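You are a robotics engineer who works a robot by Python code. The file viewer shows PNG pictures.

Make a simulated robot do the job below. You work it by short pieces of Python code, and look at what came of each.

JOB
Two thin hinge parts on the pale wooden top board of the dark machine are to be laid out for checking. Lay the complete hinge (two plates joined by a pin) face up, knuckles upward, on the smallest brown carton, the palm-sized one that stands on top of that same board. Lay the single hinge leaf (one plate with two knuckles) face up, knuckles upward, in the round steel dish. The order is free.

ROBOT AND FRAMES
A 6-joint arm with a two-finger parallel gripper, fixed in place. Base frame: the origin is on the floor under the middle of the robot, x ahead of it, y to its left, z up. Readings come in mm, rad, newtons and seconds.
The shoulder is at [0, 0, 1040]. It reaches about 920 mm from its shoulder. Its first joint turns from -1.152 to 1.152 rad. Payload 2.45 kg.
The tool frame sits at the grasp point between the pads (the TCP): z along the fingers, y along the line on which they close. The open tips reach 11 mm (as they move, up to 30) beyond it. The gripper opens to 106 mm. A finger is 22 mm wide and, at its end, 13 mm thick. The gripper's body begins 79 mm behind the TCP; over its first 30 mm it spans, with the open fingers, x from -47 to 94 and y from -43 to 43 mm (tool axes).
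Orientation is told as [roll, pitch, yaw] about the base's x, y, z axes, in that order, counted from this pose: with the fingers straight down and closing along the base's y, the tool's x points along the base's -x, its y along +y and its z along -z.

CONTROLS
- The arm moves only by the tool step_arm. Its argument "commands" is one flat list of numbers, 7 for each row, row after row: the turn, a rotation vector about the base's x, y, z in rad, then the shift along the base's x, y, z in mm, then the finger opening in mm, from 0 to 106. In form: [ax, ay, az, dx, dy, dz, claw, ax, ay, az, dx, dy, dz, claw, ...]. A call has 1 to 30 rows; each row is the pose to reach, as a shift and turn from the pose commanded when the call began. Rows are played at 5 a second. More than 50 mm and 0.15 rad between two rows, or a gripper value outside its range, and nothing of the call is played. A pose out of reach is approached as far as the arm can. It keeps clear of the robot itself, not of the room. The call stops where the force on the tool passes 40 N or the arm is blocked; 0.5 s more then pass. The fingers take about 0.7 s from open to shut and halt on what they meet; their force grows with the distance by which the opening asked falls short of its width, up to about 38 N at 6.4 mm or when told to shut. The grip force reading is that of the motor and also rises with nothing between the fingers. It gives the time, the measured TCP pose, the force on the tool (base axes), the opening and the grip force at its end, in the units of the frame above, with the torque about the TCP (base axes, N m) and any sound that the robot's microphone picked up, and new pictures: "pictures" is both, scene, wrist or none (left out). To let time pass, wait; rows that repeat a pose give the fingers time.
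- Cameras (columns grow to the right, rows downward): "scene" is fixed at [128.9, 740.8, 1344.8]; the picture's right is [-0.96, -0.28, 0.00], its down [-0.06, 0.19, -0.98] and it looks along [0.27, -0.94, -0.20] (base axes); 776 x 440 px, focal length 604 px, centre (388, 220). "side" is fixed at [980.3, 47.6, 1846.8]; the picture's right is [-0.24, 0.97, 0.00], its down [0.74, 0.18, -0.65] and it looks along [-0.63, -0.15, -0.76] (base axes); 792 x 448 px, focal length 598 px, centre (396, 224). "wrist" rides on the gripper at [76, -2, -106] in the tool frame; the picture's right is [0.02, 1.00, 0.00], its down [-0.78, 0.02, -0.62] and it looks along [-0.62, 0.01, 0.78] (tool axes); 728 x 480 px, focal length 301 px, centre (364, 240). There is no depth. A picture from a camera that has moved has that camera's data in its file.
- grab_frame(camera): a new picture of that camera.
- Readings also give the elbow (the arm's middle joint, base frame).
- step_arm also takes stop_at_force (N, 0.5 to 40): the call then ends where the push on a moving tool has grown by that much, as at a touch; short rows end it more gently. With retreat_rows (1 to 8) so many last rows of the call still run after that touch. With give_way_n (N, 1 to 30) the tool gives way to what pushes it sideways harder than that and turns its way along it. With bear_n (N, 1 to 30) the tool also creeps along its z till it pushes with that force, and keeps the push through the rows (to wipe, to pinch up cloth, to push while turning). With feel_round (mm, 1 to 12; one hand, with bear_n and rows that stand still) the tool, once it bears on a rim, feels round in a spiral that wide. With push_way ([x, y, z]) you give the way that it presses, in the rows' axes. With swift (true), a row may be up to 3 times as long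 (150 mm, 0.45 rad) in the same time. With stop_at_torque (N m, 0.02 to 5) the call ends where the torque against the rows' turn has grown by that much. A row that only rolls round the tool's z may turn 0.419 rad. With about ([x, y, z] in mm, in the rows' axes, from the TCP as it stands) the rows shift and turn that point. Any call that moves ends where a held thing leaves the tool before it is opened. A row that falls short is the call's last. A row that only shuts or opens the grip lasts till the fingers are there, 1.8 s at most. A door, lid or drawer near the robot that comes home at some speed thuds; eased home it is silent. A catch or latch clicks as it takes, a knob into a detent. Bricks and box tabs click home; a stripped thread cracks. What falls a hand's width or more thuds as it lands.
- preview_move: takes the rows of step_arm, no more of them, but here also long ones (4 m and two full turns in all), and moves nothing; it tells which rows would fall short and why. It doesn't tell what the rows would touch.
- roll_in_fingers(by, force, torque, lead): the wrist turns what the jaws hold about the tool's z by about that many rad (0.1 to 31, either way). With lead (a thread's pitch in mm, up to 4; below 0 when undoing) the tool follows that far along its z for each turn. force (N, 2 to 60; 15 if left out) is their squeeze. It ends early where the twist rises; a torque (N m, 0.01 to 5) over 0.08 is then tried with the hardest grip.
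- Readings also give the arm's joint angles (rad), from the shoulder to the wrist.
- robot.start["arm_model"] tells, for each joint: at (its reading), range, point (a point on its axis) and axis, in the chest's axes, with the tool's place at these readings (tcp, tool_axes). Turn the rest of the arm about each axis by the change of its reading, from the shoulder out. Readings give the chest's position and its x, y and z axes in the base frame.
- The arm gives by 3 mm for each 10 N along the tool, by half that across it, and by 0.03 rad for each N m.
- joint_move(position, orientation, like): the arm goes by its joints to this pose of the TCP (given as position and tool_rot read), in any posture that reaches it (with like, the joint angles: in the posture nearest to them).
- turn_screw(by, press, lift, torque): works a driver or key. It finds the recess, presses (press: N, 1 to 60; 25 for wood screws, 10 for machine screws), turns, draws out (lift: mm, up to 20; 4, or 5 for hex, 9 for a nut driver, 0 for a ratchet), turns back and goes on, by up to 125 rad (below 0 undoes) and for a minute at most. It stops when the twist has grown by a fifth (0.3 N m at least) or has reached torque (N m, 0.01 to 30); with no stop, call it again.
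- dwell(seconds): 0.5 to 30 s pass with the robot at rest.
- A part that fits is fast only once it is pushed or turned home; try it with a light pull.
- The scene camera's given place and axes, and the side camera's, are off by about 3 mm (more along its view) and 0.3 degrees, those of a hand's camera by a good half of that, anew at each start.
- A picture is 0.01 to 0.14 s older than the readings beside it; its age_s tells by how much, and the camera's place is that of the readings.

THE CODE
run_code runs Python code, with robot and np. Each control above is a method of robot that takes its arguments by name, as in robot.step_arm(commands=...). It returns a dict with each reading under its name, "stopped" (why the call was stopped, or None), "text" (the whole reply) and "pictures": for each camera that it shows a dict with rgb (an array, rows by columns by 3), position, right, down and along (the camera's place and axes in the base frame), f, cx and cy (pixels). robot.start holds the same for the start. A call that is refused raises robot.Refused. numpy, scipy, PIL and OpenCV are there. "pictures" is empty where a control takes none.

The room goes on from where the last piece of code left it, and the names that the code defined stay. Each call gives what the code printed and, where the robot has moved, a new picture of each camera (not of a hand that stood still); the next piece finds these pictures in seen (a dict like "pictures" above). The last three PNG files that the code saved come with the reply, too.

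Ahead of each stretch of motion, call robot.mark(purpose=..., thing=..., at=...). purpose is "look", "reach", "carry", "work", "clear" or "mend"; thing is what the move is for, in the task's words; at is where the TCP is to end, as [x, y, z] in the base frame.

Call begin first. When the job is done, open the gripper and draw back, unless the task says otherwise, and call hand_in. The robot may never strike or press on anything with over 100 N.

Request:
begin()

```text
The code runs in /workdir/runs/start0.
clock: 0.0
position: [263.0, -201.4, 1355.2]
tool_rot: [-0.001, 0.0, -0.001]
ft_force: [0.9, -0.2, -0.3]
wrist_torque: [0.01, 0.0, 0.0]
finger_gap: 106.0
grip_force: 0.2
joint angles: [0.654, 0.216, 0.0, 0.609, 0.0, 1.571, -0.654]
elbow: [52.9, -40.6, 1342.4]
chest position: [0.5, 0.1, 1040.8]
chest axes: [[1.0, -0.0002, 0.0], [0.0002, 1.0, 0.0], [0.0, 0.0, 1.0]]
at 0 s; pictures: scene, wrist, side
```

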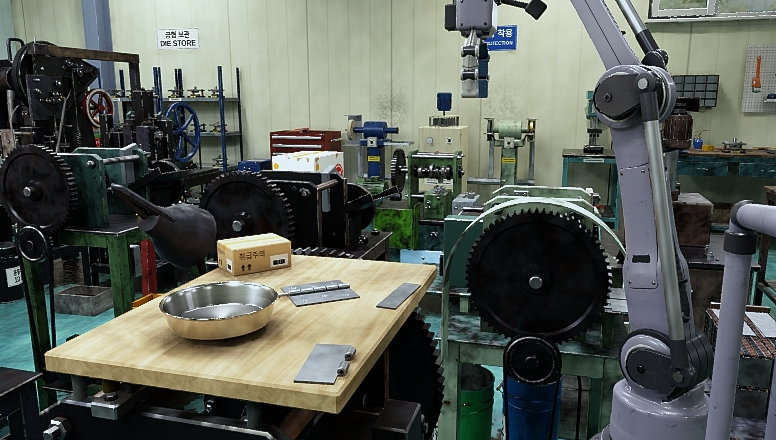

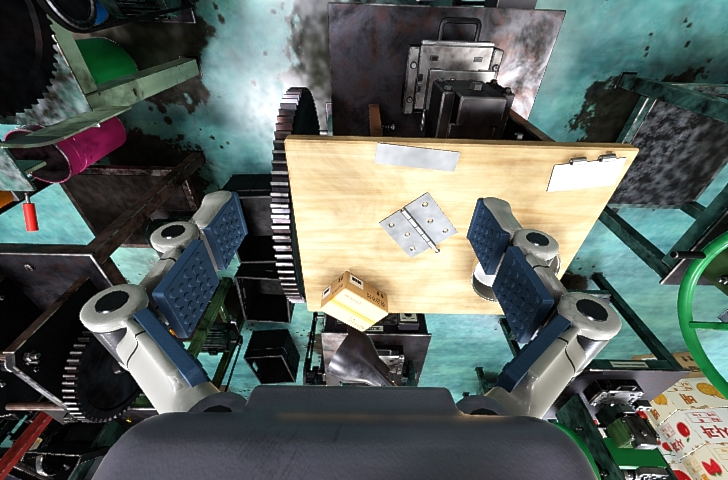

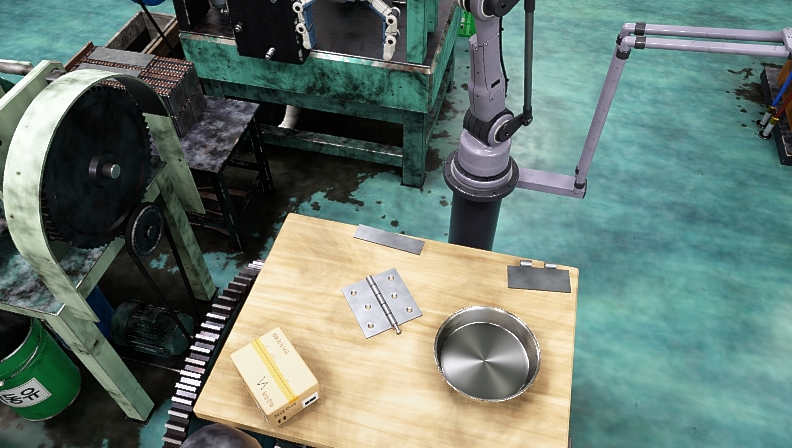

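```python
from PIL import Image
import cv2, os
print(robot.start.keys())
print(robot.start['arm_model'])
P0=robot.start['pictures']
for k,p in P0.items():
    print(k,{a:(b if a!='rgb' else b.shape) for a,b in p.items()})
def crop(p,box,s,name):
    im=Image.fromarray(p['rgb']).crop(box)
    im=im.resize((im.width*s,im.height*s),Image.LANCZOS); im.save(name)
crop(P0['side'],(320,210,600,410),5,'a.png')
crop(P0['scene'],(200,220,450,420),5,'b.png')
crop(P0['wrist'],(300,120,650,340),4,'c.png')
```

```text
dict_keys(['stopped', 'text', 'clock', 'position', 'tool_rot', 'ft_force', 'wrist_torque', 'finger_gap', 'grip_force', 'joint angles', 'elbow', 'chest position', 'chest axes', 'pictures', 'arm_model'])
{'at': [0.65432, 0.21555, 0.0, 0.60929, 0.0, 1.5708, -0.65415], 'range': [[-1.11701, 1.11701], [-0.90757, 1.46608], [0.0, 0.0], [0.48869, 2.9147], [-2.86234, 2.86234], [-2.00713, 2.00713], [-3.00197, 3.00197]], 'point': [[0.0, 0.0, -115.0], [0.0, 0.0, 0.0], [15.9, -12.2, 91.4], [53.0, -40.6, 304.8], [183.7, -141.0, 540.9], [263.1, -201.8, 540.9], [263.1, -201.8, 476.9]], 'axis': [[0.0, 0.0, -1.0], [0.0, 0.0, 0.0], [0.0, 0.0, 0.0], [0.0, 0.0, 0.0], [0.7935, -0.6086, 0.0], [0.6086, 0.7934, 0.0], [0.0, -0.0001, -1.0]], 'slides': [False, False, False, False, False, False, False], 'tcp': [263.1, -201.8, 314.9], 'tool_axes': [[-1.0, 0.0003, 0.0], [0.0003, 1.0, -0.0001], [0.0, -0.0001, -1.0]]}
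scene {'position': array([ 128.9,  740.8, 1344.8]), 'right': array([-0.9603, -0.279 ,  0.    ]), 'down': array([-0.0562,  0.1935, -0.9795]), 'along': array([ 0.2733, -0.9406, -0.2015]), 'f': 604.4, 'cx': 388.0, 'cy': 220.0, 'age_s': 0.041, 'rgb': (440, 776, 3)}
wrist {'position': array([ 187.8, -202.8, 1461.8]), 'right': array([-0.0207,  0.9998, -0.    ]), 'down': array([0.783 , 0.0161, 0.6218]), 'along': array([ 0.6217,  0.0128, -0.7831]), 'f': 300.7, 'cx': 364.0, 'cy': 240.0, 'age_s': 0.039, 'rgb': (480, 728, 3)}
side {'position': array([ 980.3,   47.6, 1846.8]), 'right': array([-0.2392,  0.971 ,  0.    ]), 'down': array([ 0.7408,  0.1825, -0.6464]), 'along': array([-0.6277, -0.1546, -0.763 ]), 'f': 597.9, 'cx': 396.0, 'cy': 224.0, 'age_s': 0.034, 'rgb': (448, 792, 3)}
at 0 s; pictures: a.png, b.png, c.png
```

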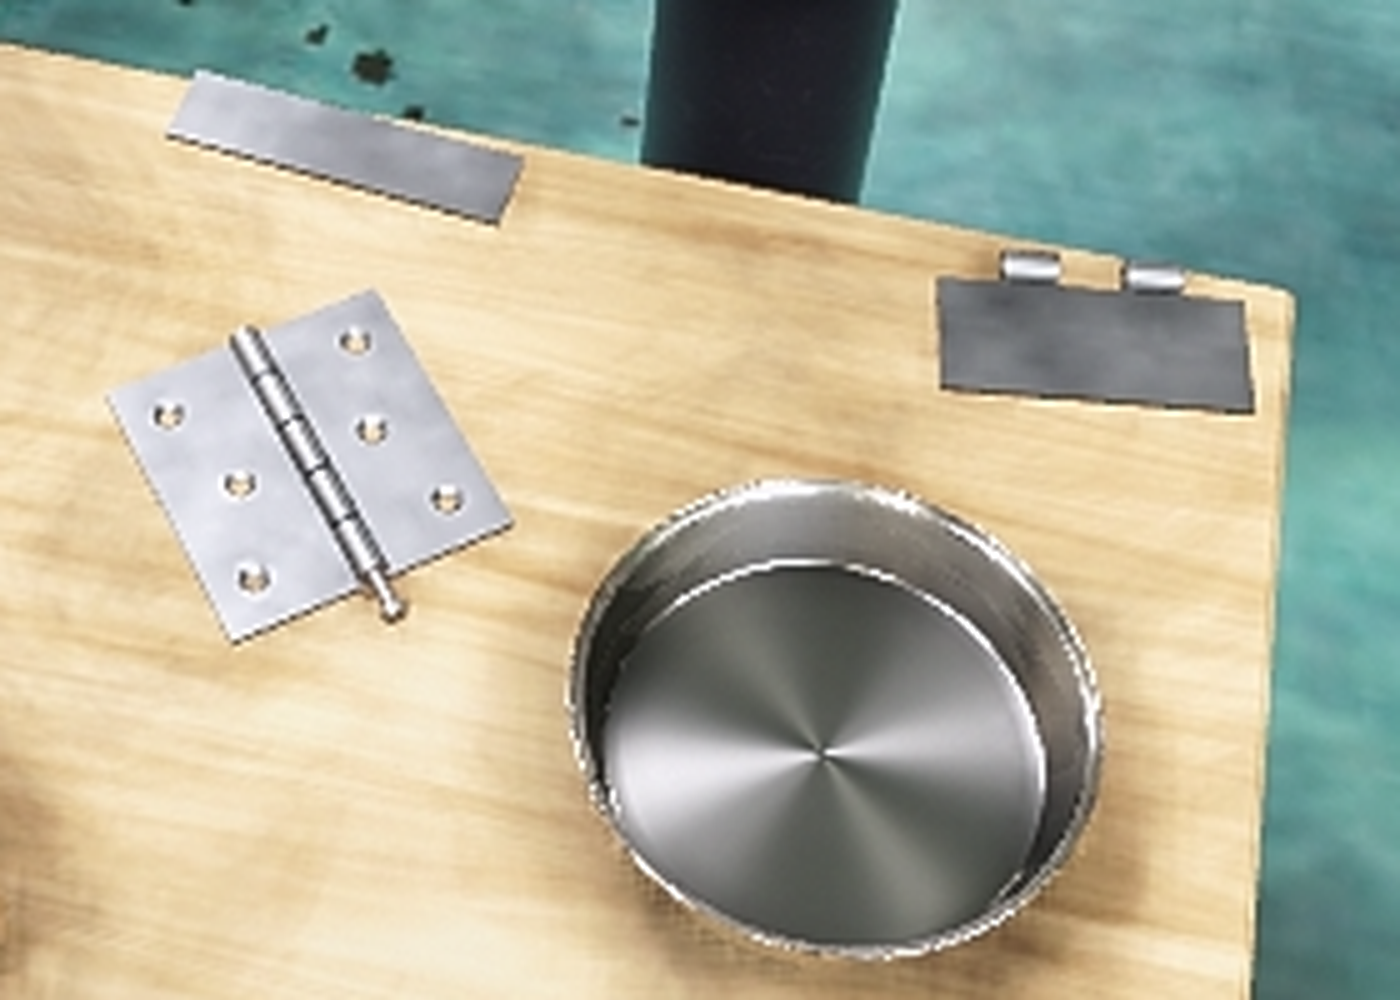

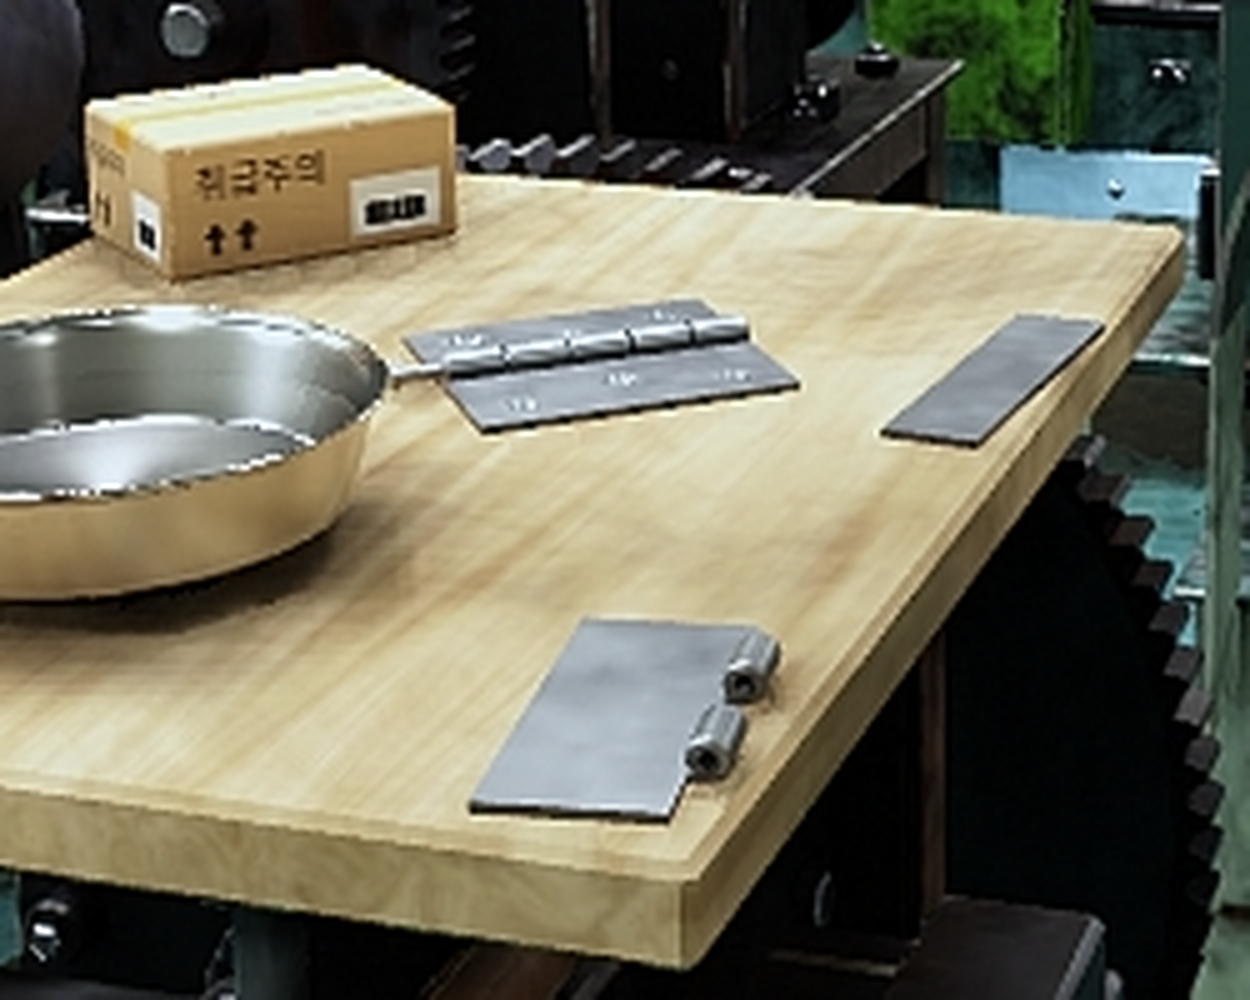

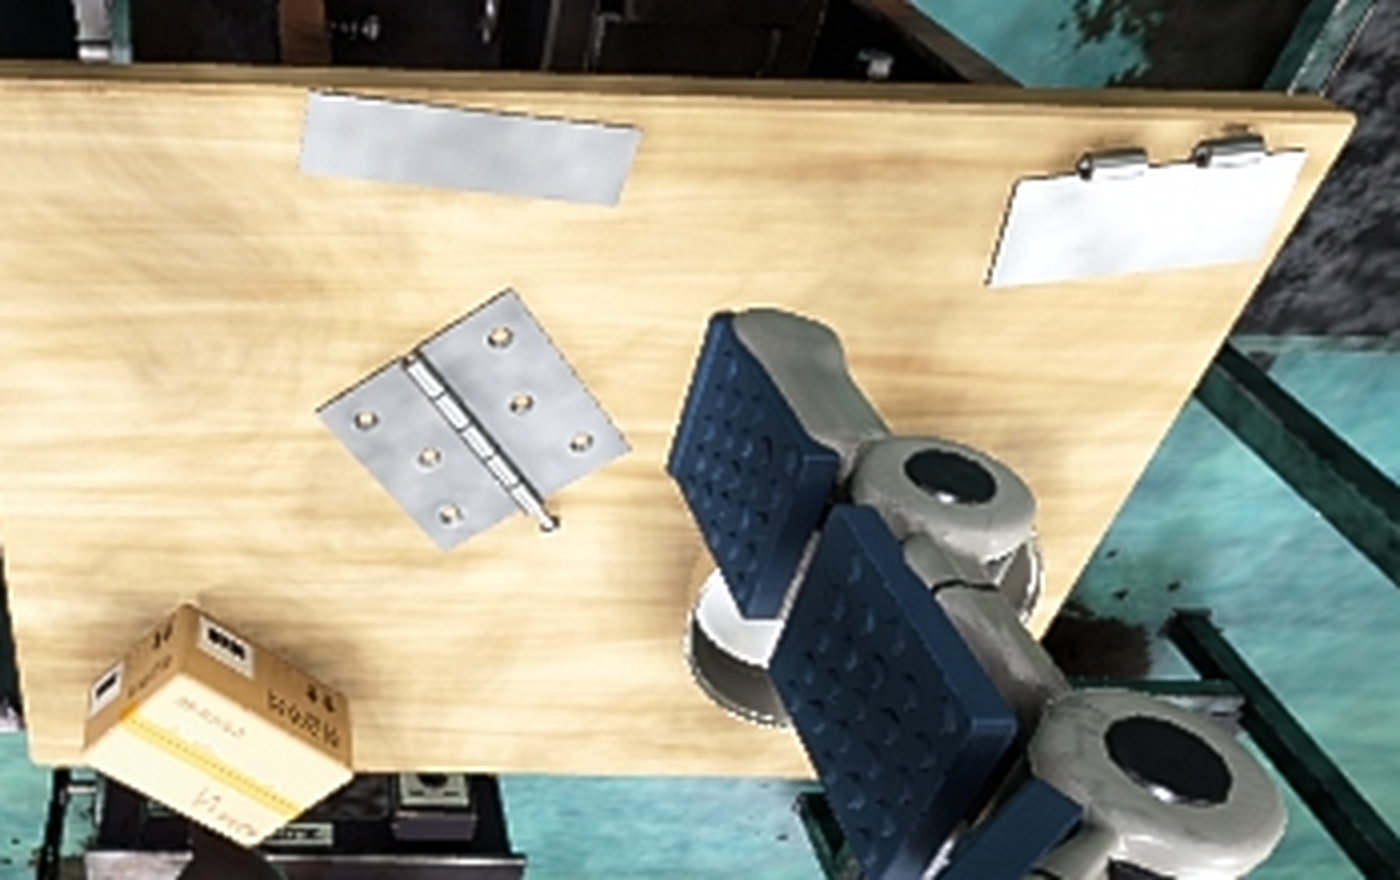

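```python
def ray(p,u,v):
    d=p['along']+p['right']*(u-p['cx'])/p['f']+p['down']*(v-p['cy'])/p['f']
    return np.array(p['position'],float),d/np.linalg.norm(d)
def tri(obs):
    A=np.zeros((3,3));b=np.zeros(3);R=[]
    for p,u,v in obs:
        o,d=ray(p,u,v);M=np.eye(3)-np.outer(d,d);A+=M;b+=M@o;R.append((o,M))
    x=np.linalg.solve(A,b)
    return x,[round(float(np.linalg.norm(M@(x-o))),1) for o,M in R]
def onz(p,u,v,z):
    o,d=ray(p,u,v);return o+d*(z-o[2])/d[2]
def proj(p,X):
    d=np.array(X,float)-p['position'];z=d@p['along']
    return np.array([p['cx']+p['f']*(d@p['right'])/z,p['cy']+p['f']*(d@p['down'])/z])
np.set_printoptions(precision=1,suppress=True)
S=lambda x,y:(P0['side'],320+x/5,210+y/5)
C=lambda x,y:(P0['scene'],200+x/5,220+y/5)
W=lambda x,y:(P0['wrist'],300+x/4,120+y/4)
pts={'hA':[S(375,289),C(800,384),W(512,289)],
'hB':[S(514,522),C(482,431),W(631,449)],
'hC':[S(235,643),C(403,337),W(446,550)],
'hD':[S(107,395),C(700,300),W(317,410)],
'ball':[S(393,609),W(549,522)],
'l1':[S(937,279),C(755,626),W(1016,181)],
'l2':[S(941,386),C(583,619),W(988,285)],
'l3':[S(1254,410),C(470,805),W(1260,260)],
'l4':[S(1243,302),C(671,815),W(1305,150)],
'board1':[S(1295,292),C(688,875),W(1354,118)],
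's1':[S(197,71),C(1103,323),W(311,92)],
's2':[S(524,158),C(976,443),W(641,128)],
's3':[S(498,223),C(881,432),W(618,206)],
's4':[S(166,134),C(1018,314),W(300,171)],
}
for k,o in pts.items(): print(k,*tri(o))
crop(P0['side'],(180,300,360,448),7,'a.png')
crop(P0['scene'],(140,220,320,350),7,'b.png')
crop(P0['scene'],(280,330,380,400),12,'c.png')
```

```text
hA [ 416.9  -95.3 1045.6] [3.2, 2.5, 4.0]
hB [ 493.7  -31.8 1045.2] [3.5, 3.0, 4.4]
hC [ 554.4 -104.8 1045.2] [3.0, 2.5, 3.8]
hD [ 477.1 -168.9 1044.9] [2.6, 2.3, 3.5]
ball [ 533.8  -61.5 1051.8] [3.1, 3.1]
l1 [ 368.4   84.  1045.6] [3.4, 1.9, 4.0]
l2 [ 411.1   90.6 1045.7] [3.5, 2.4, 4.3]
l3 [ 396.7  189.5 1046.1] [3.2, 3.4, 4.8]
l4 [ 353.3  183.2 1045.6] [3.0, 3.0, 4.5]
board1 [ 342.9  199.6 1041.4] [4.1, 2.6, 5.2]
s1 [ 340.7 -178.1 1046.2] [3.0, 2.2, 3.3]
s2 [ 351.1  -59.  1045.5] [3.3, 2.2, 3.9]
s3 [ 380.8  -61.4 1045.6] [3.2, 2.7, 4.1]
s4 [ 370.1 -180.7 1045.9] [2.9, 2.2, 3.4]
at 0 s; pictures: a.png, b.png, c.png
```

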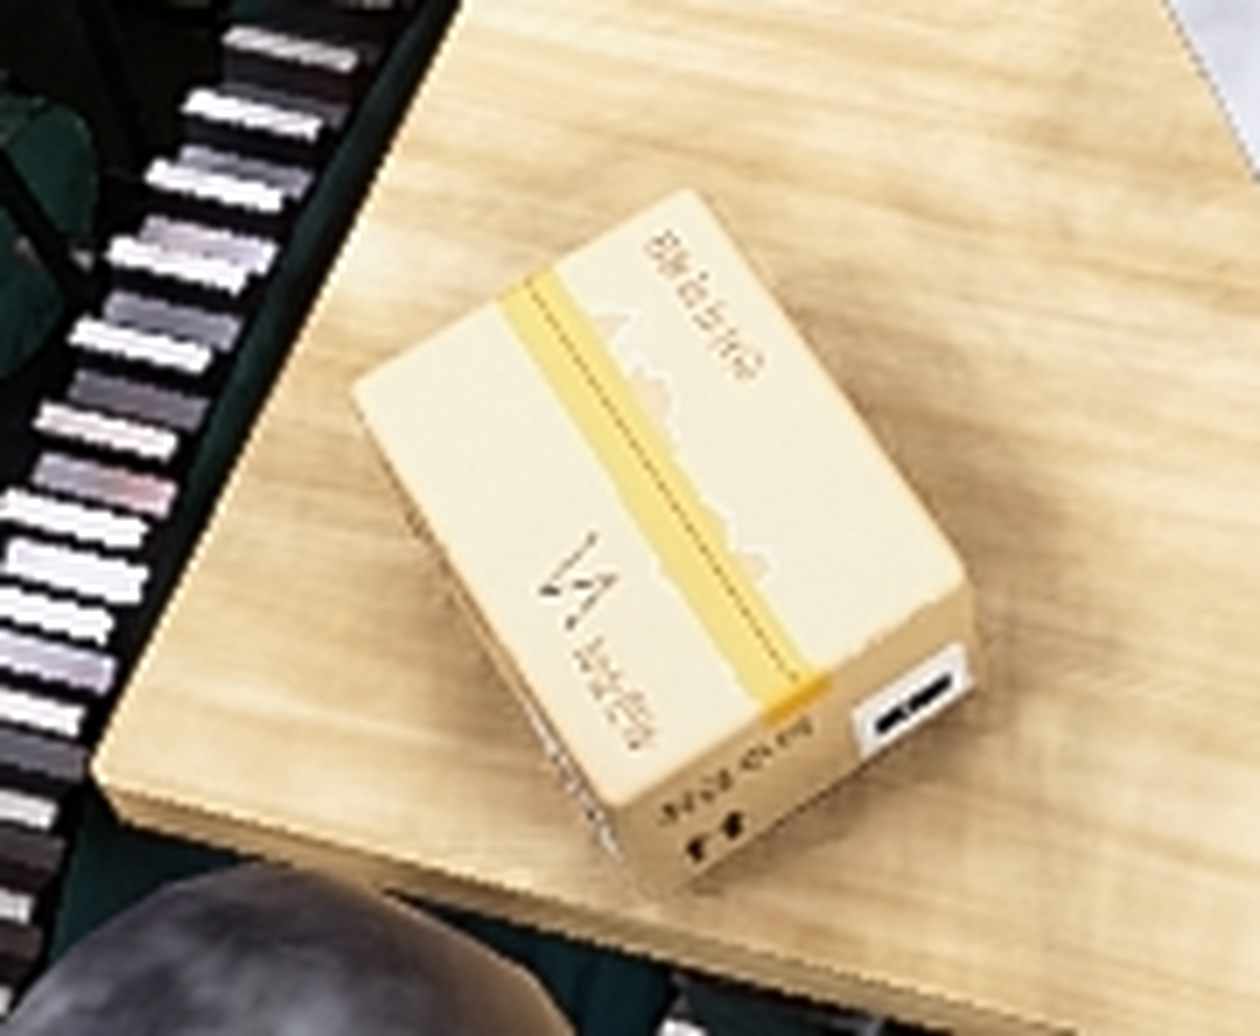

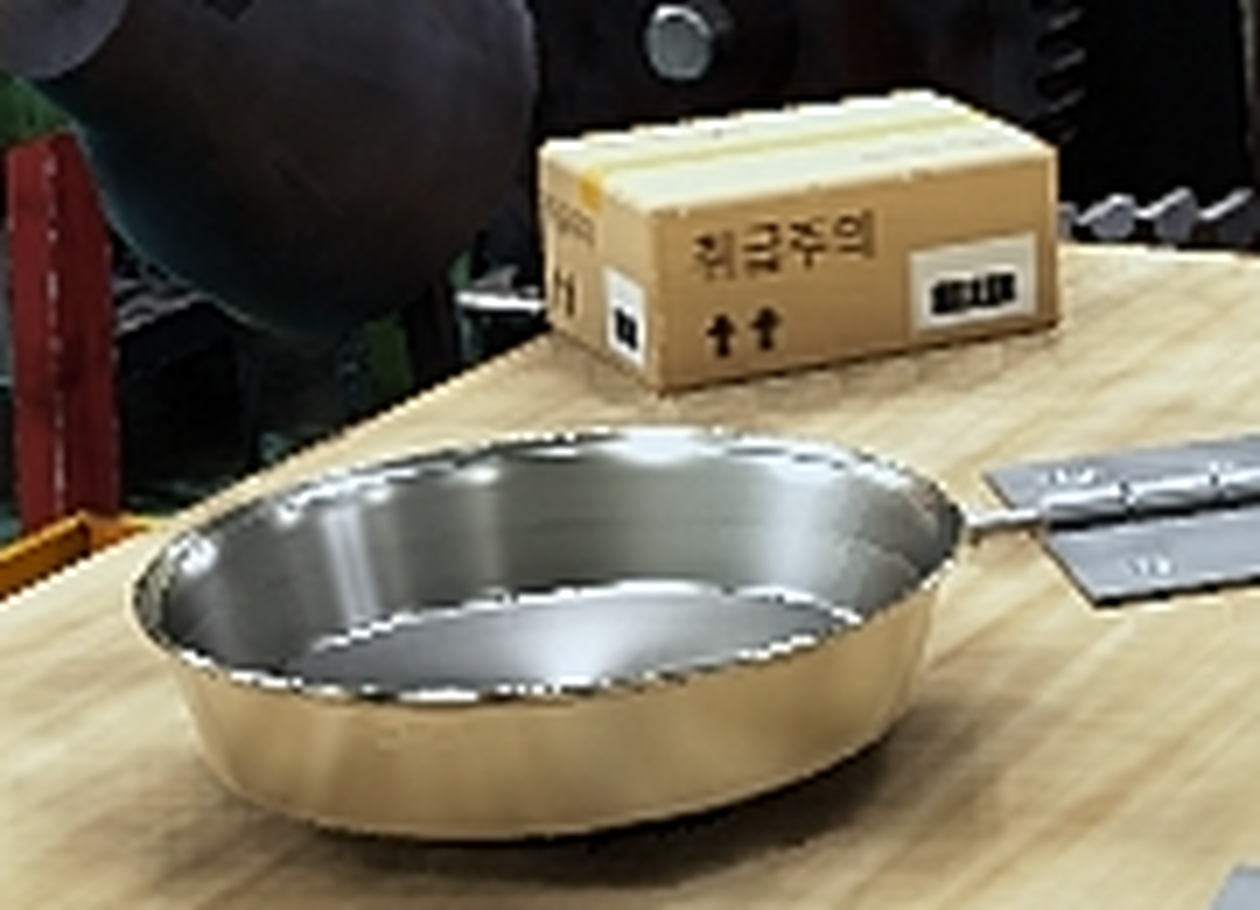

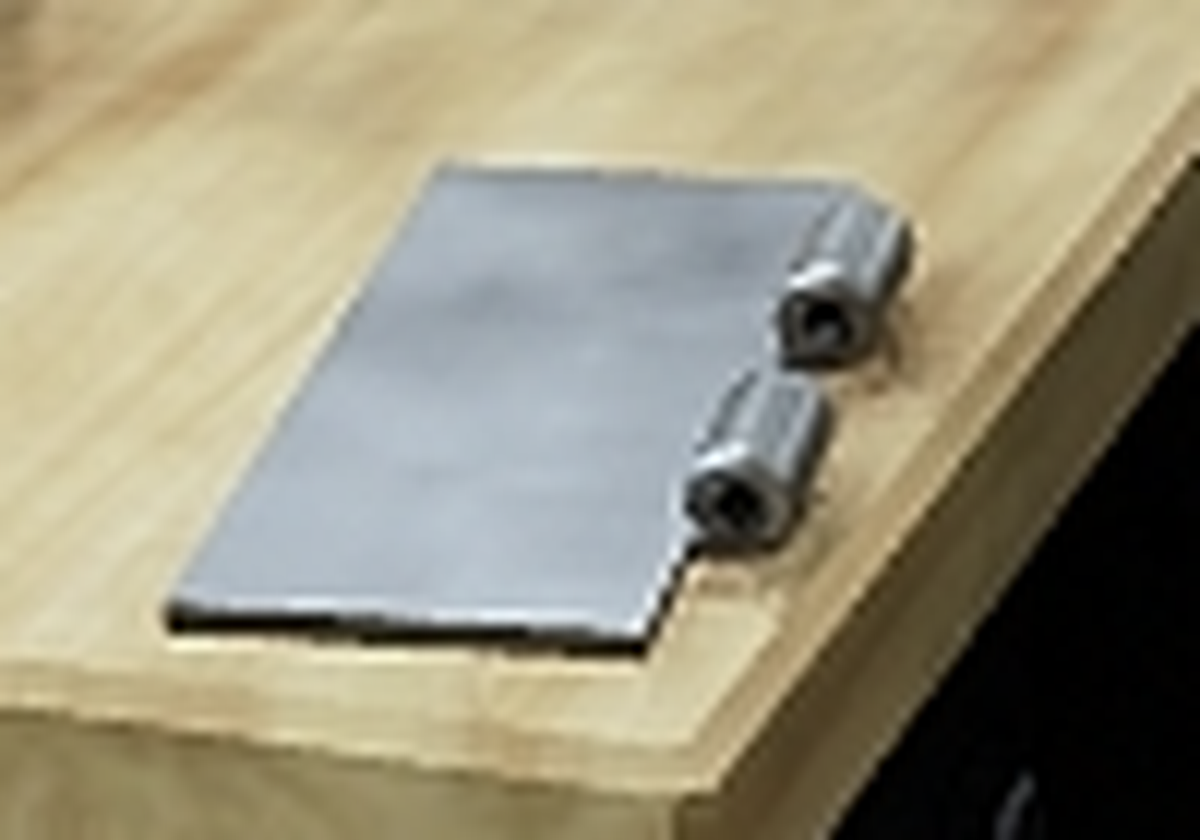

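```python
S2=lambda x,y:(P0['side'],180+x/7,300+y/7)
C2=lambda x,y:(P0['scene'],140+x/7,220+y/7)
C3=lambda x,y:(P0['scene'],280+x/12,330+y/12)
pts2={'c1':[S2(690,187),C2(1057,147),W(183,672)],
'c2':[S2(968,577),C2(655,212),W(353,772)],
'c3':[S2(615,810),C2(540,148),W(248,846)],
'c4':[S2(350,388),C2(925,90),W(83,752)],
'c1b':[C2(1058,322),W(190,604)],
'k1':[S(1060,268),C3(825,320)],
'k2':[S(1185,279),C3(738,498)],
}
for k,o in pts2.items(): print(k,*tri(o))
print('dish centre',onz(*S(822,753),1046))
for z in (1075,1080,1085,1090):
  for nm,L in (('side',[S(567,700),S(800,480),S(1103,730),S(870,957),S(640,862),S(1040,590),S(640,555),S(1040,880)]),('scene',[C2(132,595),C2(965,525),C2(450,700),C2(650,428),C2(800,645),C2(300,480),C2(230,675)])):
    Q=np.array([onz(*a,z) for a in L])[:,:2]
    s=np.linalg.lstsq(np.c_[2*Q,np.ones(len(Q))],(Q**2).sum(1),rcond=None)[0]
    r=np.sqrt(s[2]+s[0]**2+s[1]**2);print(z,nm,s[:2],r,np.linalg.norm(Q-s[:2],axis=1)-r)
Q=np.array([onz(*a,1046) for a in [S(606,750),S(810,565),S(1044,780),S(700,597),S(960,620)]])[:,:2]
s=np.linalg.lstsq(np.c_[2*Q,np.ones(len(Q))],(Q**2).sum(1),rcond=None)[0];print(s[:2],np.sqrt(s[2]+s[0]**2+s[1]**2))
crop(P0['side'],(335,260,430,345),12,'a.png')
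crop(P0['scene'],(270,270,370,315),12,'b.png')
crop(P0['scene'],(420,0,560,110),8,'c.png')
```

```text
c1 [ 590.3 -225.1 1091.1] [2.3, 2.2, 3.0]
c2 [ 658.6 -142.8 1090.3] [3.3, 2.9, 4.5]
c3 [ 719.2 -191.9 1090.9] [3.9, 3.4, 5.2]
c4 [ 650.1 -273.9 1090.8] [2.6, 2.9, 2.4]
c1b [ 594.7 -226.5 1043.1] [2.0, 2.0]
k1 [ 354.4  125.5 1049.1] [0.7, 0.7]
k2 [ 348.8  165.7 1049.6] [0.1, 0.1]
dish centre [ 546.1   74.6 1046. ]
1075 side [546.4  74.8] 75.16544622200527 [ 1.4  1.1  1.1  0.1  0.2 -0.3 -2.4 -1.3]
1075 scene [566.2  53.9] 78.34518139269288 [-0.9 -0.7  1.2  0.9 -0.4 -0.2 -0. ]
1080 side [549.2  74.7] 74.67849723119224 [ 1.4  1.1  1.1  0.1  0.2 -0.3 -2.4 -1.3]
1080 scene [558.1  66.6] 76.89326920976269 [-0.9 -0.7  1.2  0.9 -0.4 -0.2 -0. ]
1085 side [552.   74.5] 74.19154824037604 [ 1.4  1.1  1.1  0.1  0.2 -0.3 -2.4 -1.3]
1085 scene [550.   79.3] 75.44135702681729 [-0.8 -0.7  1.2  0.9 -0.3 -0.2 -0. ]
1090 side [554.8  74.3] 73.7045992495614 [ 1.4  1.1  1.1  0.1  0.2 -0.3 -2.3 -1.3]
1090 scene [541.9  92.1] 73.98944484386922 [-0.8 -0.7  1.1  0.9 -0.3 -0.2 -0. ]
[546.9  75.6] 63.9313352870294
at 0 s; pictures: a.png, b.png, c.png
```

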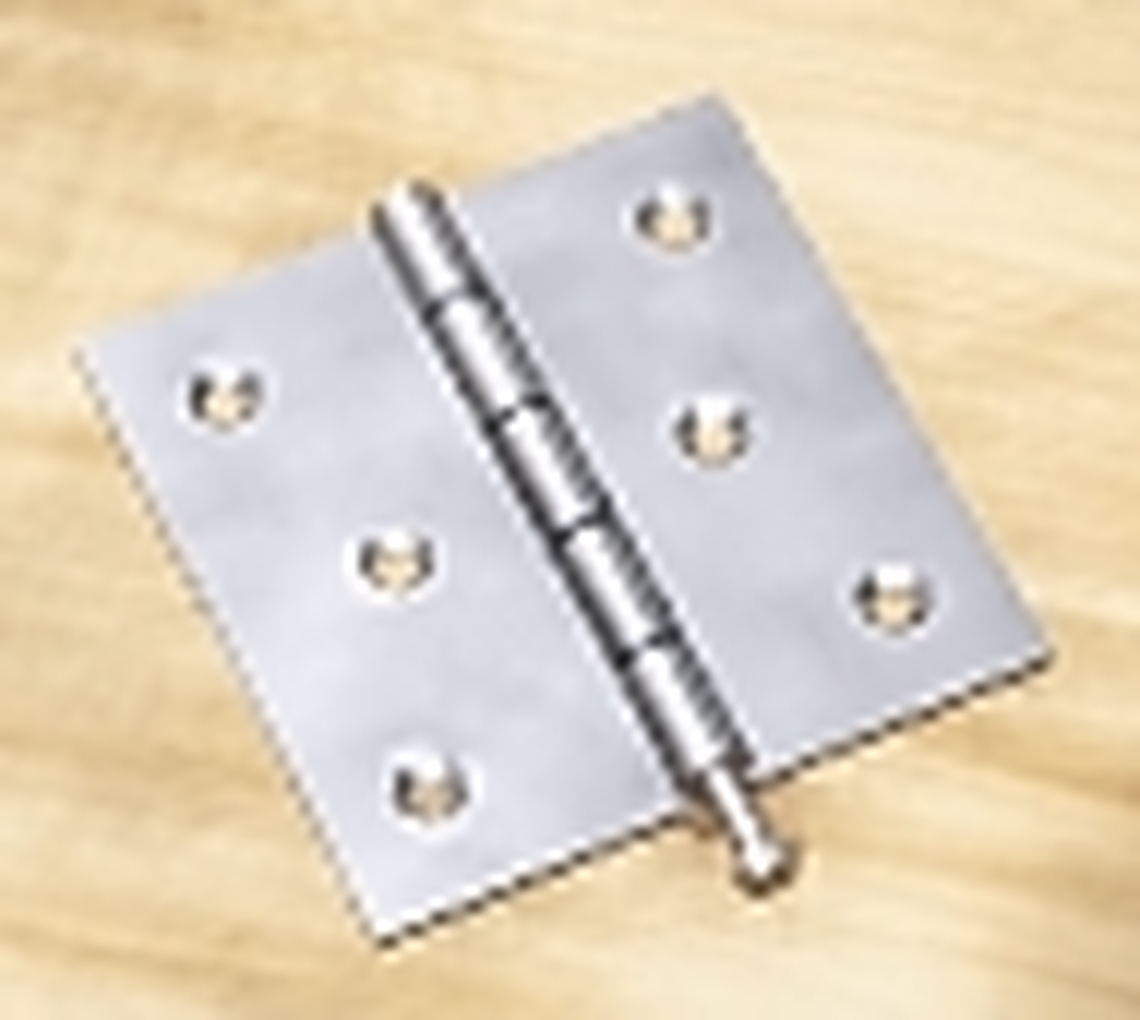

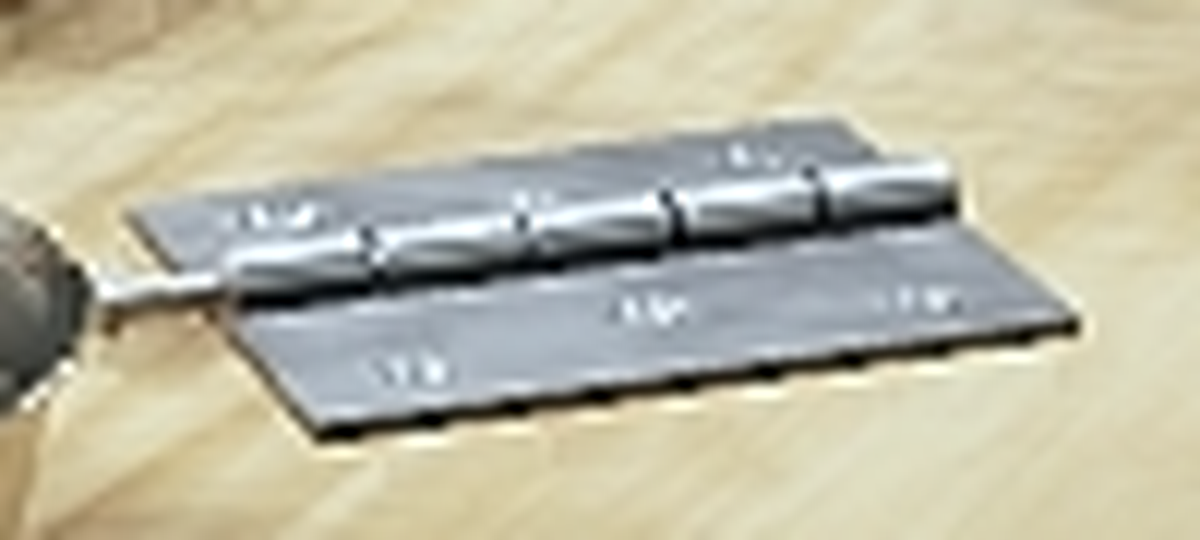

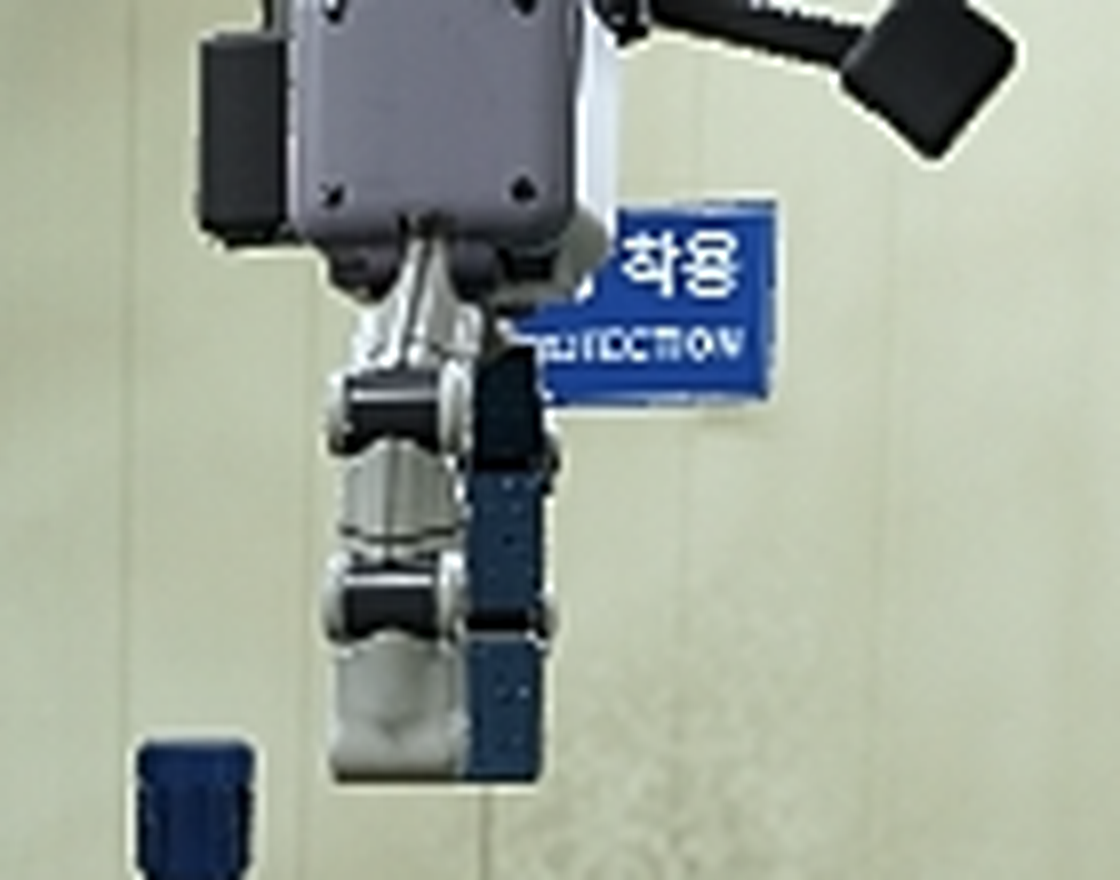

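```python
from scipy.spatial.transform import Rotation as Rot
from math import comb
cmd={'p':np.array([263.0,-201.4,1355.2]),'yaw':0.0,'g':106.0}
def bez(P,t):
    n=len(P)-1;return sum(comb(n,i)*(1-t)**(n-i)*t**i*np.array(P[i],float) for i in range(n+1))
def plan(ctrl,yaw=None,g=None,n=10,gwin=(0,1),ywin=(0,1)):
    P=[cmd['p']]+[np.array(c,float) for c in ctrl]
    yaw=cmd['yaw'] if yaw is None else yaw; g=cmd['g'] if g is None else g
    T=np.linspace(0,1,400);X=np.array([bez(P,t) for t in T]);L=np.r_[0,np.cumsum(np.linalg.norm(np.diff(X,axis=0),axis=1))]
    rows=[]
    for i in range(1,n+1):
        s=0.5-0.5*np.cos(np.pi*i/n)
        x=bez(P,np.interp(s*L[-1],L,T)) if L[-1]>0 else P[0]
        w=lambda win:float(np.clip((s-win[0])/(win[1]-win[0]),0,1))
        rows.append([0,0,(yaw-cmd['yaw'])*w(ywin),*(x-cmd['p']),cmd['g']+(g-cmd['g'])*w(gwin)])
    return np.array(rows)
def play(rows,**k):
    r=robot.step_arm(commands=[float(v) for v in np.array(rows).ravel()],**k)
    if r['stopped'] is None:
        cmd['p']=cmd['p']+np.array(rows[-1][3:6]);cmd['yaw']+=rows[-1][2];cmd['g']=rows[-1][6]
    else:
        cmd['p']=np.array(r['position'],float);cmd['yaw']=r['tool_rot'][2]
    print(r['text']);return r
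print('dark ball',tri([(P0['side'],215,470),(P0['scene'],185,235)]))
rows=plan([[470,-107,1260],[485.5,-100.2,1120]],yaw=np.radians(39.6),g=28,n=13)
print(np.linalg.norm(np.diff(rows[:,3:6],axis=0),axis=1))
pv=robot.preview_move(commands=[float(v) for v in rows.ravel()]);print(pv['text'])
```

```text
dark ball (array([ 801.3, -222.2, 1090.2]), [6.6, 6.6])
[15.2 24.3 32.  37.9 41.6 42.8 41.5 37.9 32.  24.3 15.2  5.2]
every row is in reach
at 0 s; pictures: scene, wrist, side
```

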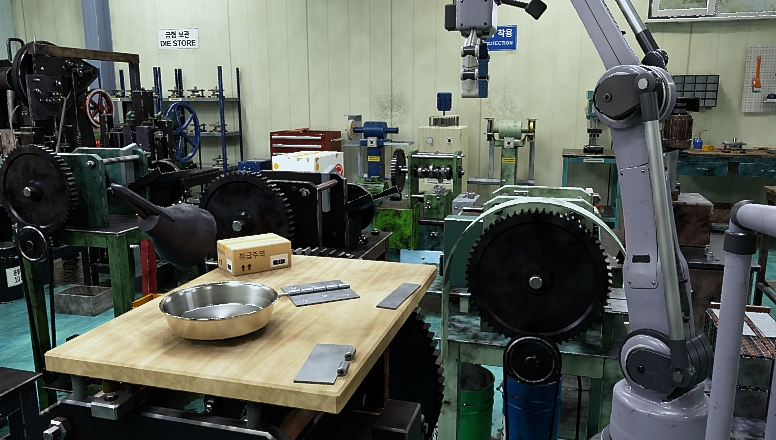

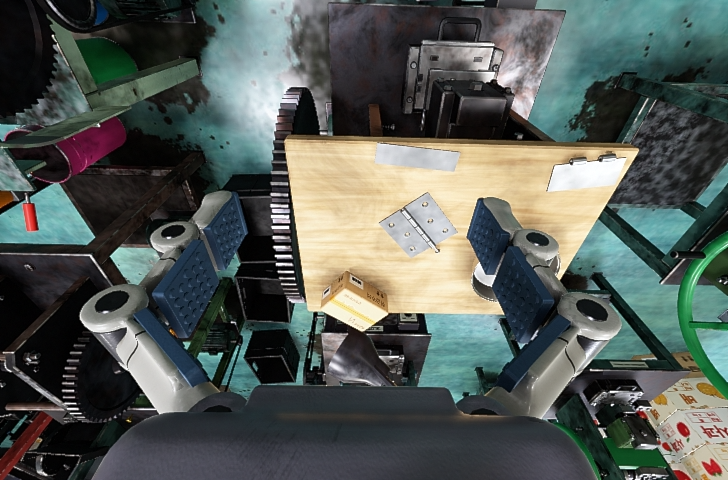

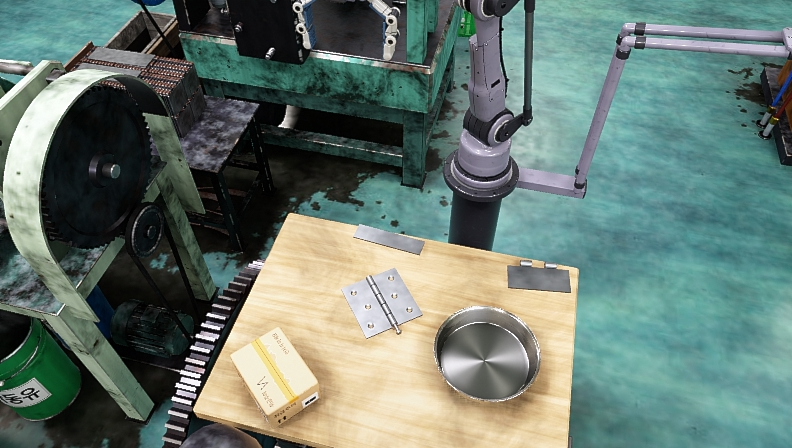

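```python
rows=plan([[470,-107,1260],[485.5,-100.2,1112]],yaw=np.radians(39.6),g=24,n=13)
robot.mark(purpose='reach',thing='complete hinge',at=[485.5,-100.2,1076])
r=play(rows)
```

```text
clock: 3.0
position: [486.0, -100.1, 1111.4]
tool_rot: [-0.003, 0.0, 0.691]
ft_force: [0.1, -0.1, 0.2]
wrist_torque: [-0.01, -0.01, 0.02]
finger_gap: 24.9
grip_force: 0.0
joint angles: [0.202, 0.353, 0.0, 1.555, -0.002, 1.569, -0.894]
elbow: [105.6, -20.3, 1334.7]
joints allow a turn about the tool's z of: [3.84, -2.094]
chest position: [0.5, 0.1, 1040.8]
chest axes: [[1.0, 0.0, 0.0], [0.0, 1.0, 0.0], [0.0, 0.0, 1.0]]
at 3 s; pictures: scene, wrist, side
```

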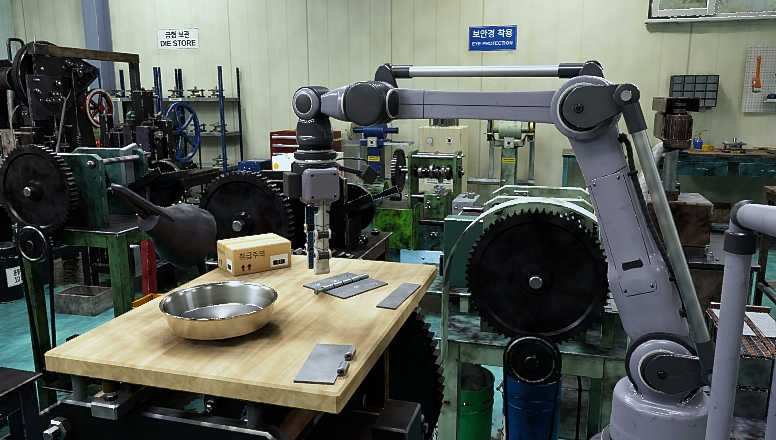

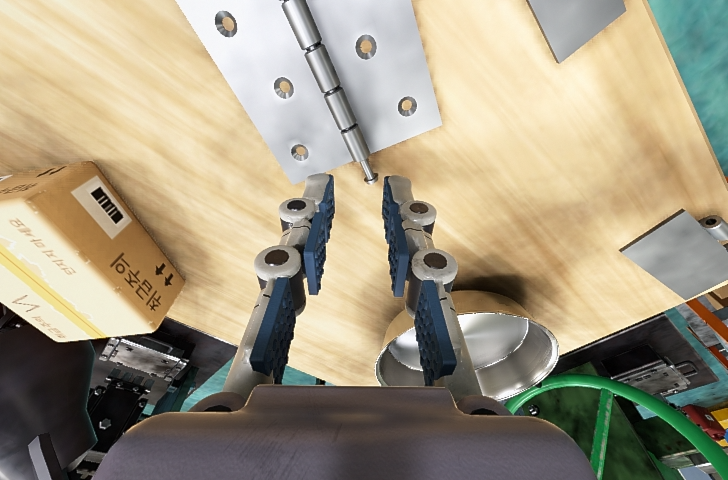

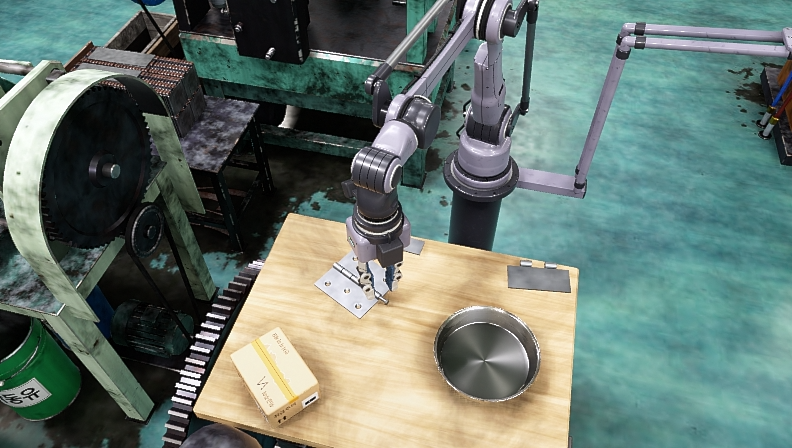

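```python
P1=dict(seen)
crop(P1['wrist'],(160,0,480,240),4,'a.png')
crop(P1['side'],(300,220,440,340),9,'b.png')
crop(P1['scene'],(285,220,425,320),9,'c.png')
print({a:b for a,b in P1['wrist'].items() if a!='rgb'})
g=robot.grab_frame(camera='wrist');print(g['text'])
print(np.abs(g['pictures']['wrist']['rgb'].astype(float)-P1['wrist']['rgb'])[0:200,180:450].mean())
```

```text
{'position': array([ 428.8, -150.2, 1218.1]), 'right': array([-0.7,  0.8, -0. ]), 'down': array([0.6, 0.5, 0.6]), 'along': array([ 0.5,  0.4, -0.8]), 'f': 300.7, 'cx': 364.0, 'cy': 240.0, 'age_s': 0.045}
taken
6.334759259259259
at 3 s; pictures: a.png, b.png, c.png
```

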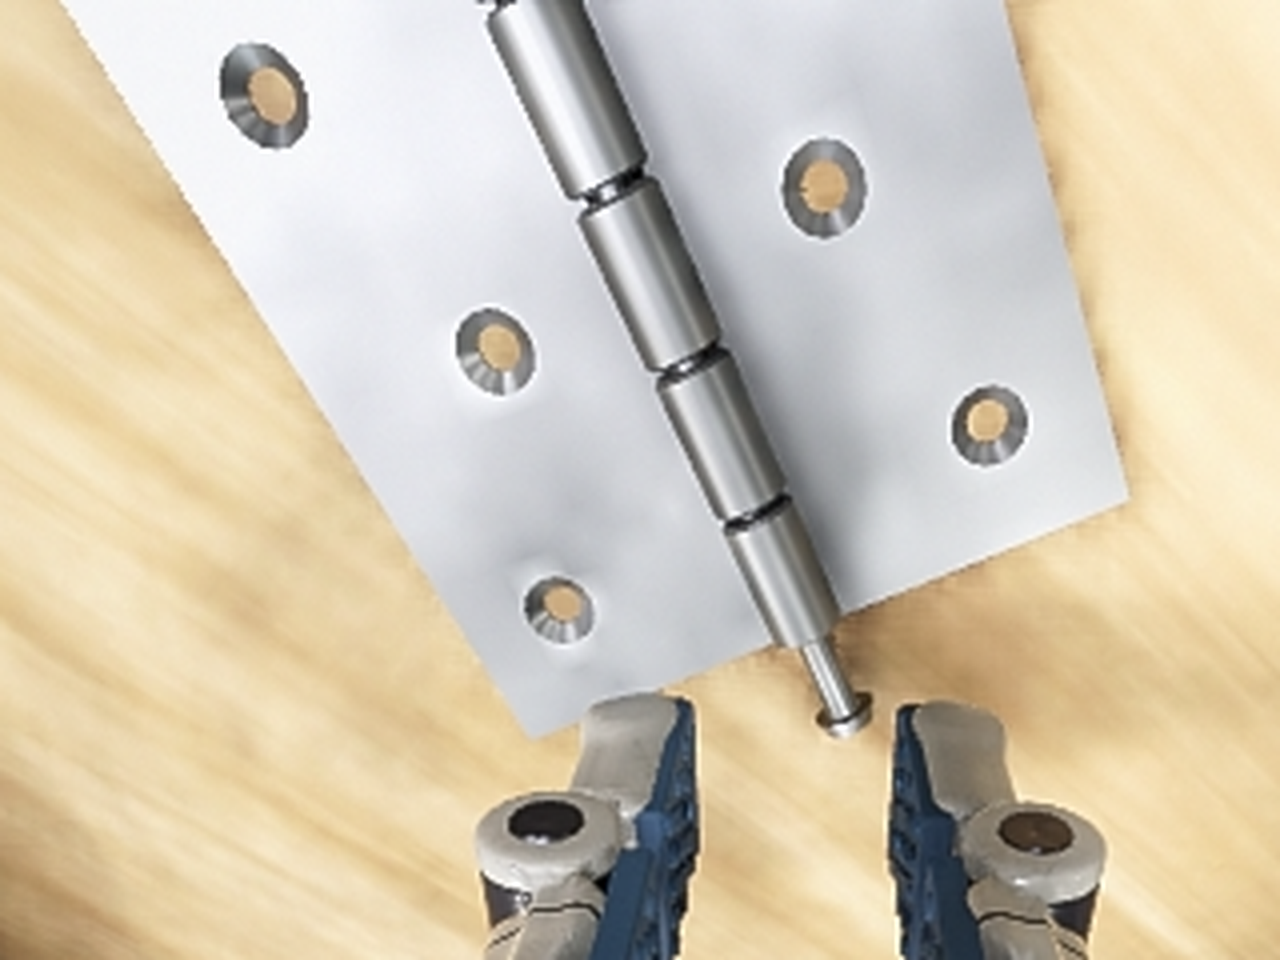

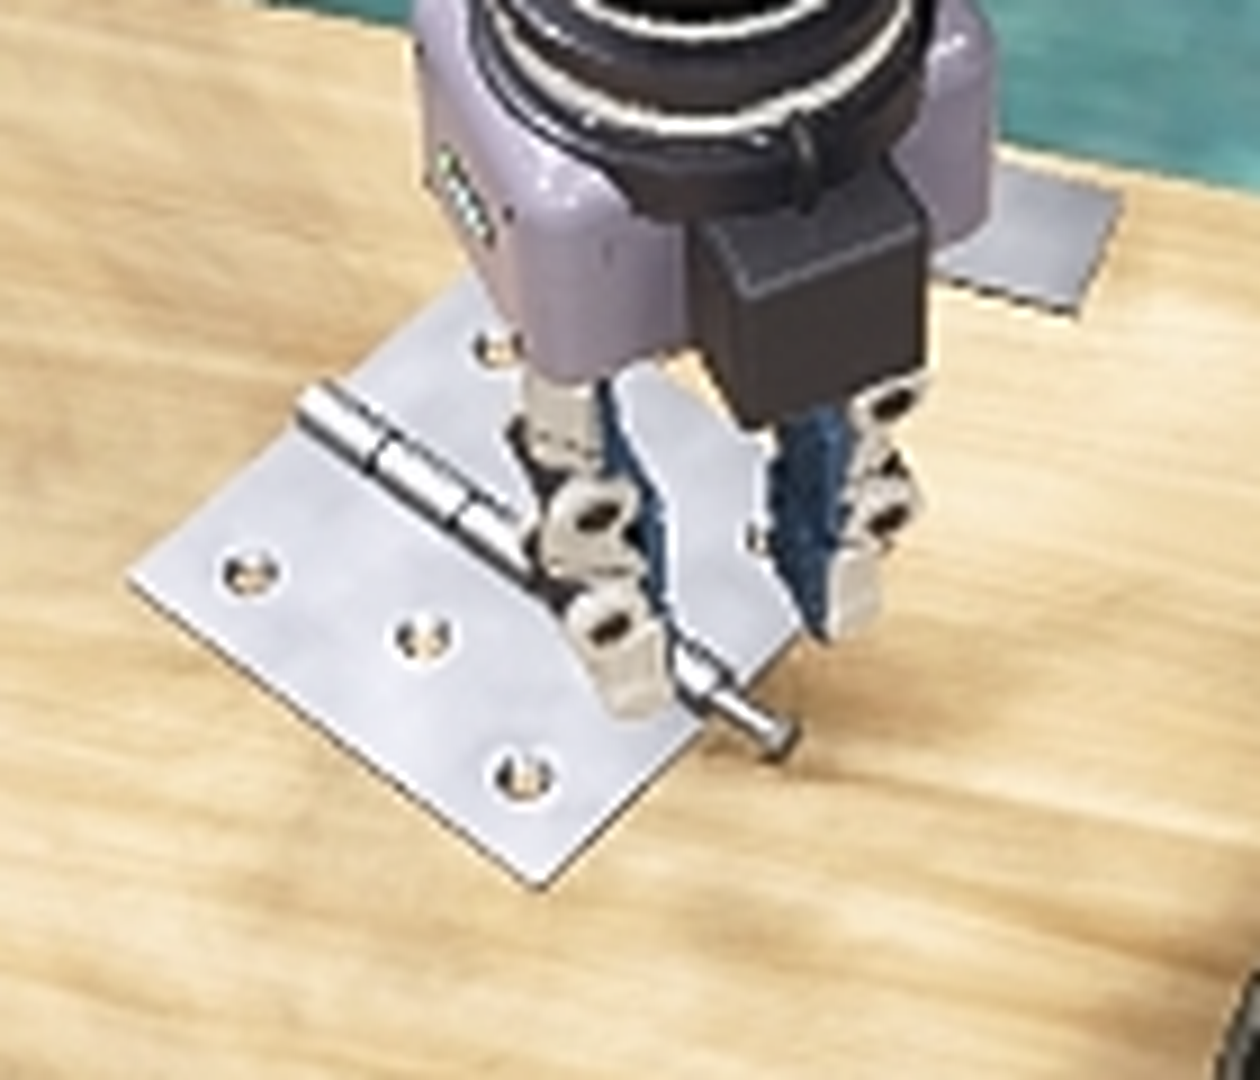

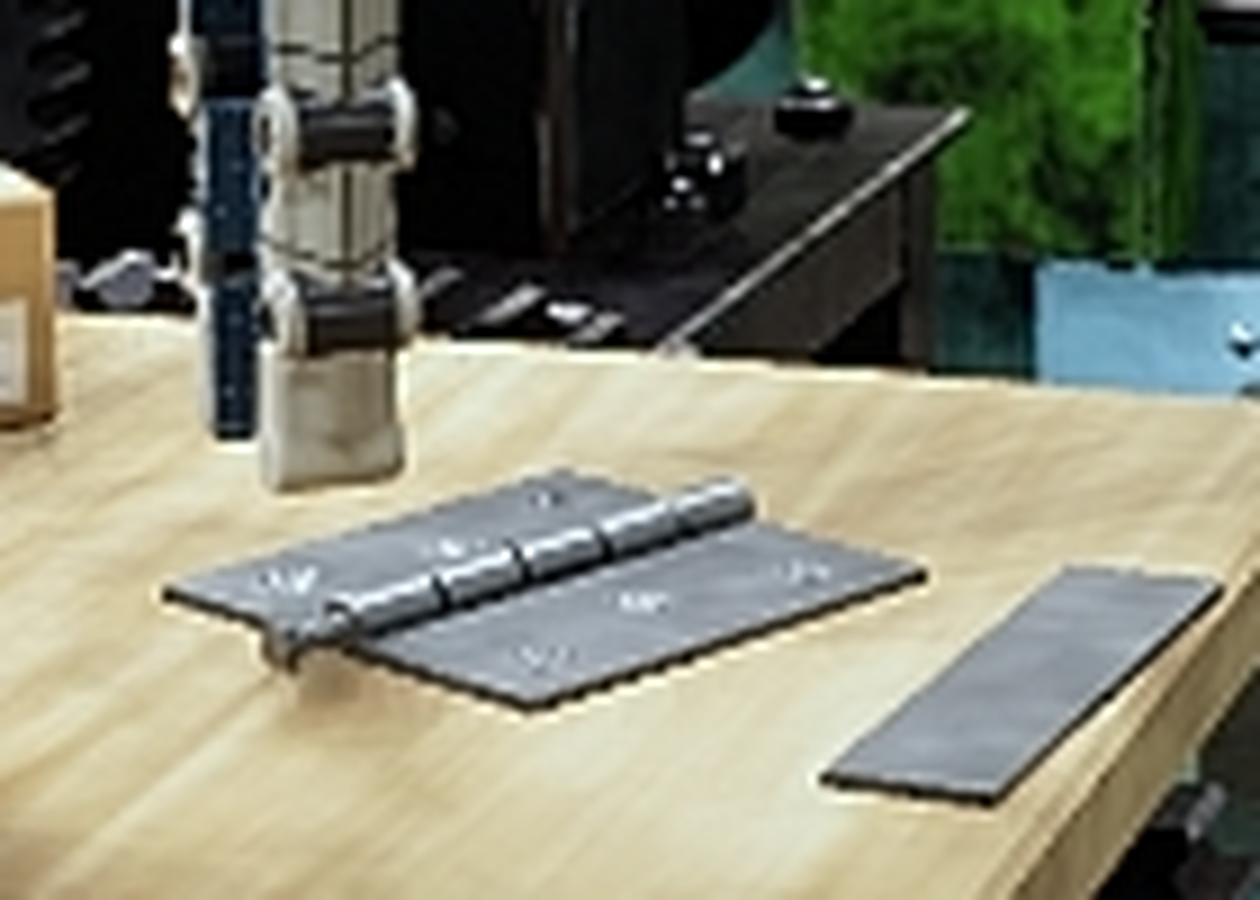

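```python
crop(g['pictures']['wrist'],(160,0,480,300),4,'a.png')
crop(P1['wrist'],(500,0,728,320),4,'b.png')
crop(P1['wrist'],(0,140,220,360),5,'c.png')
```

```text
at 3 s; pictures: a.png, b.png, c.png
```

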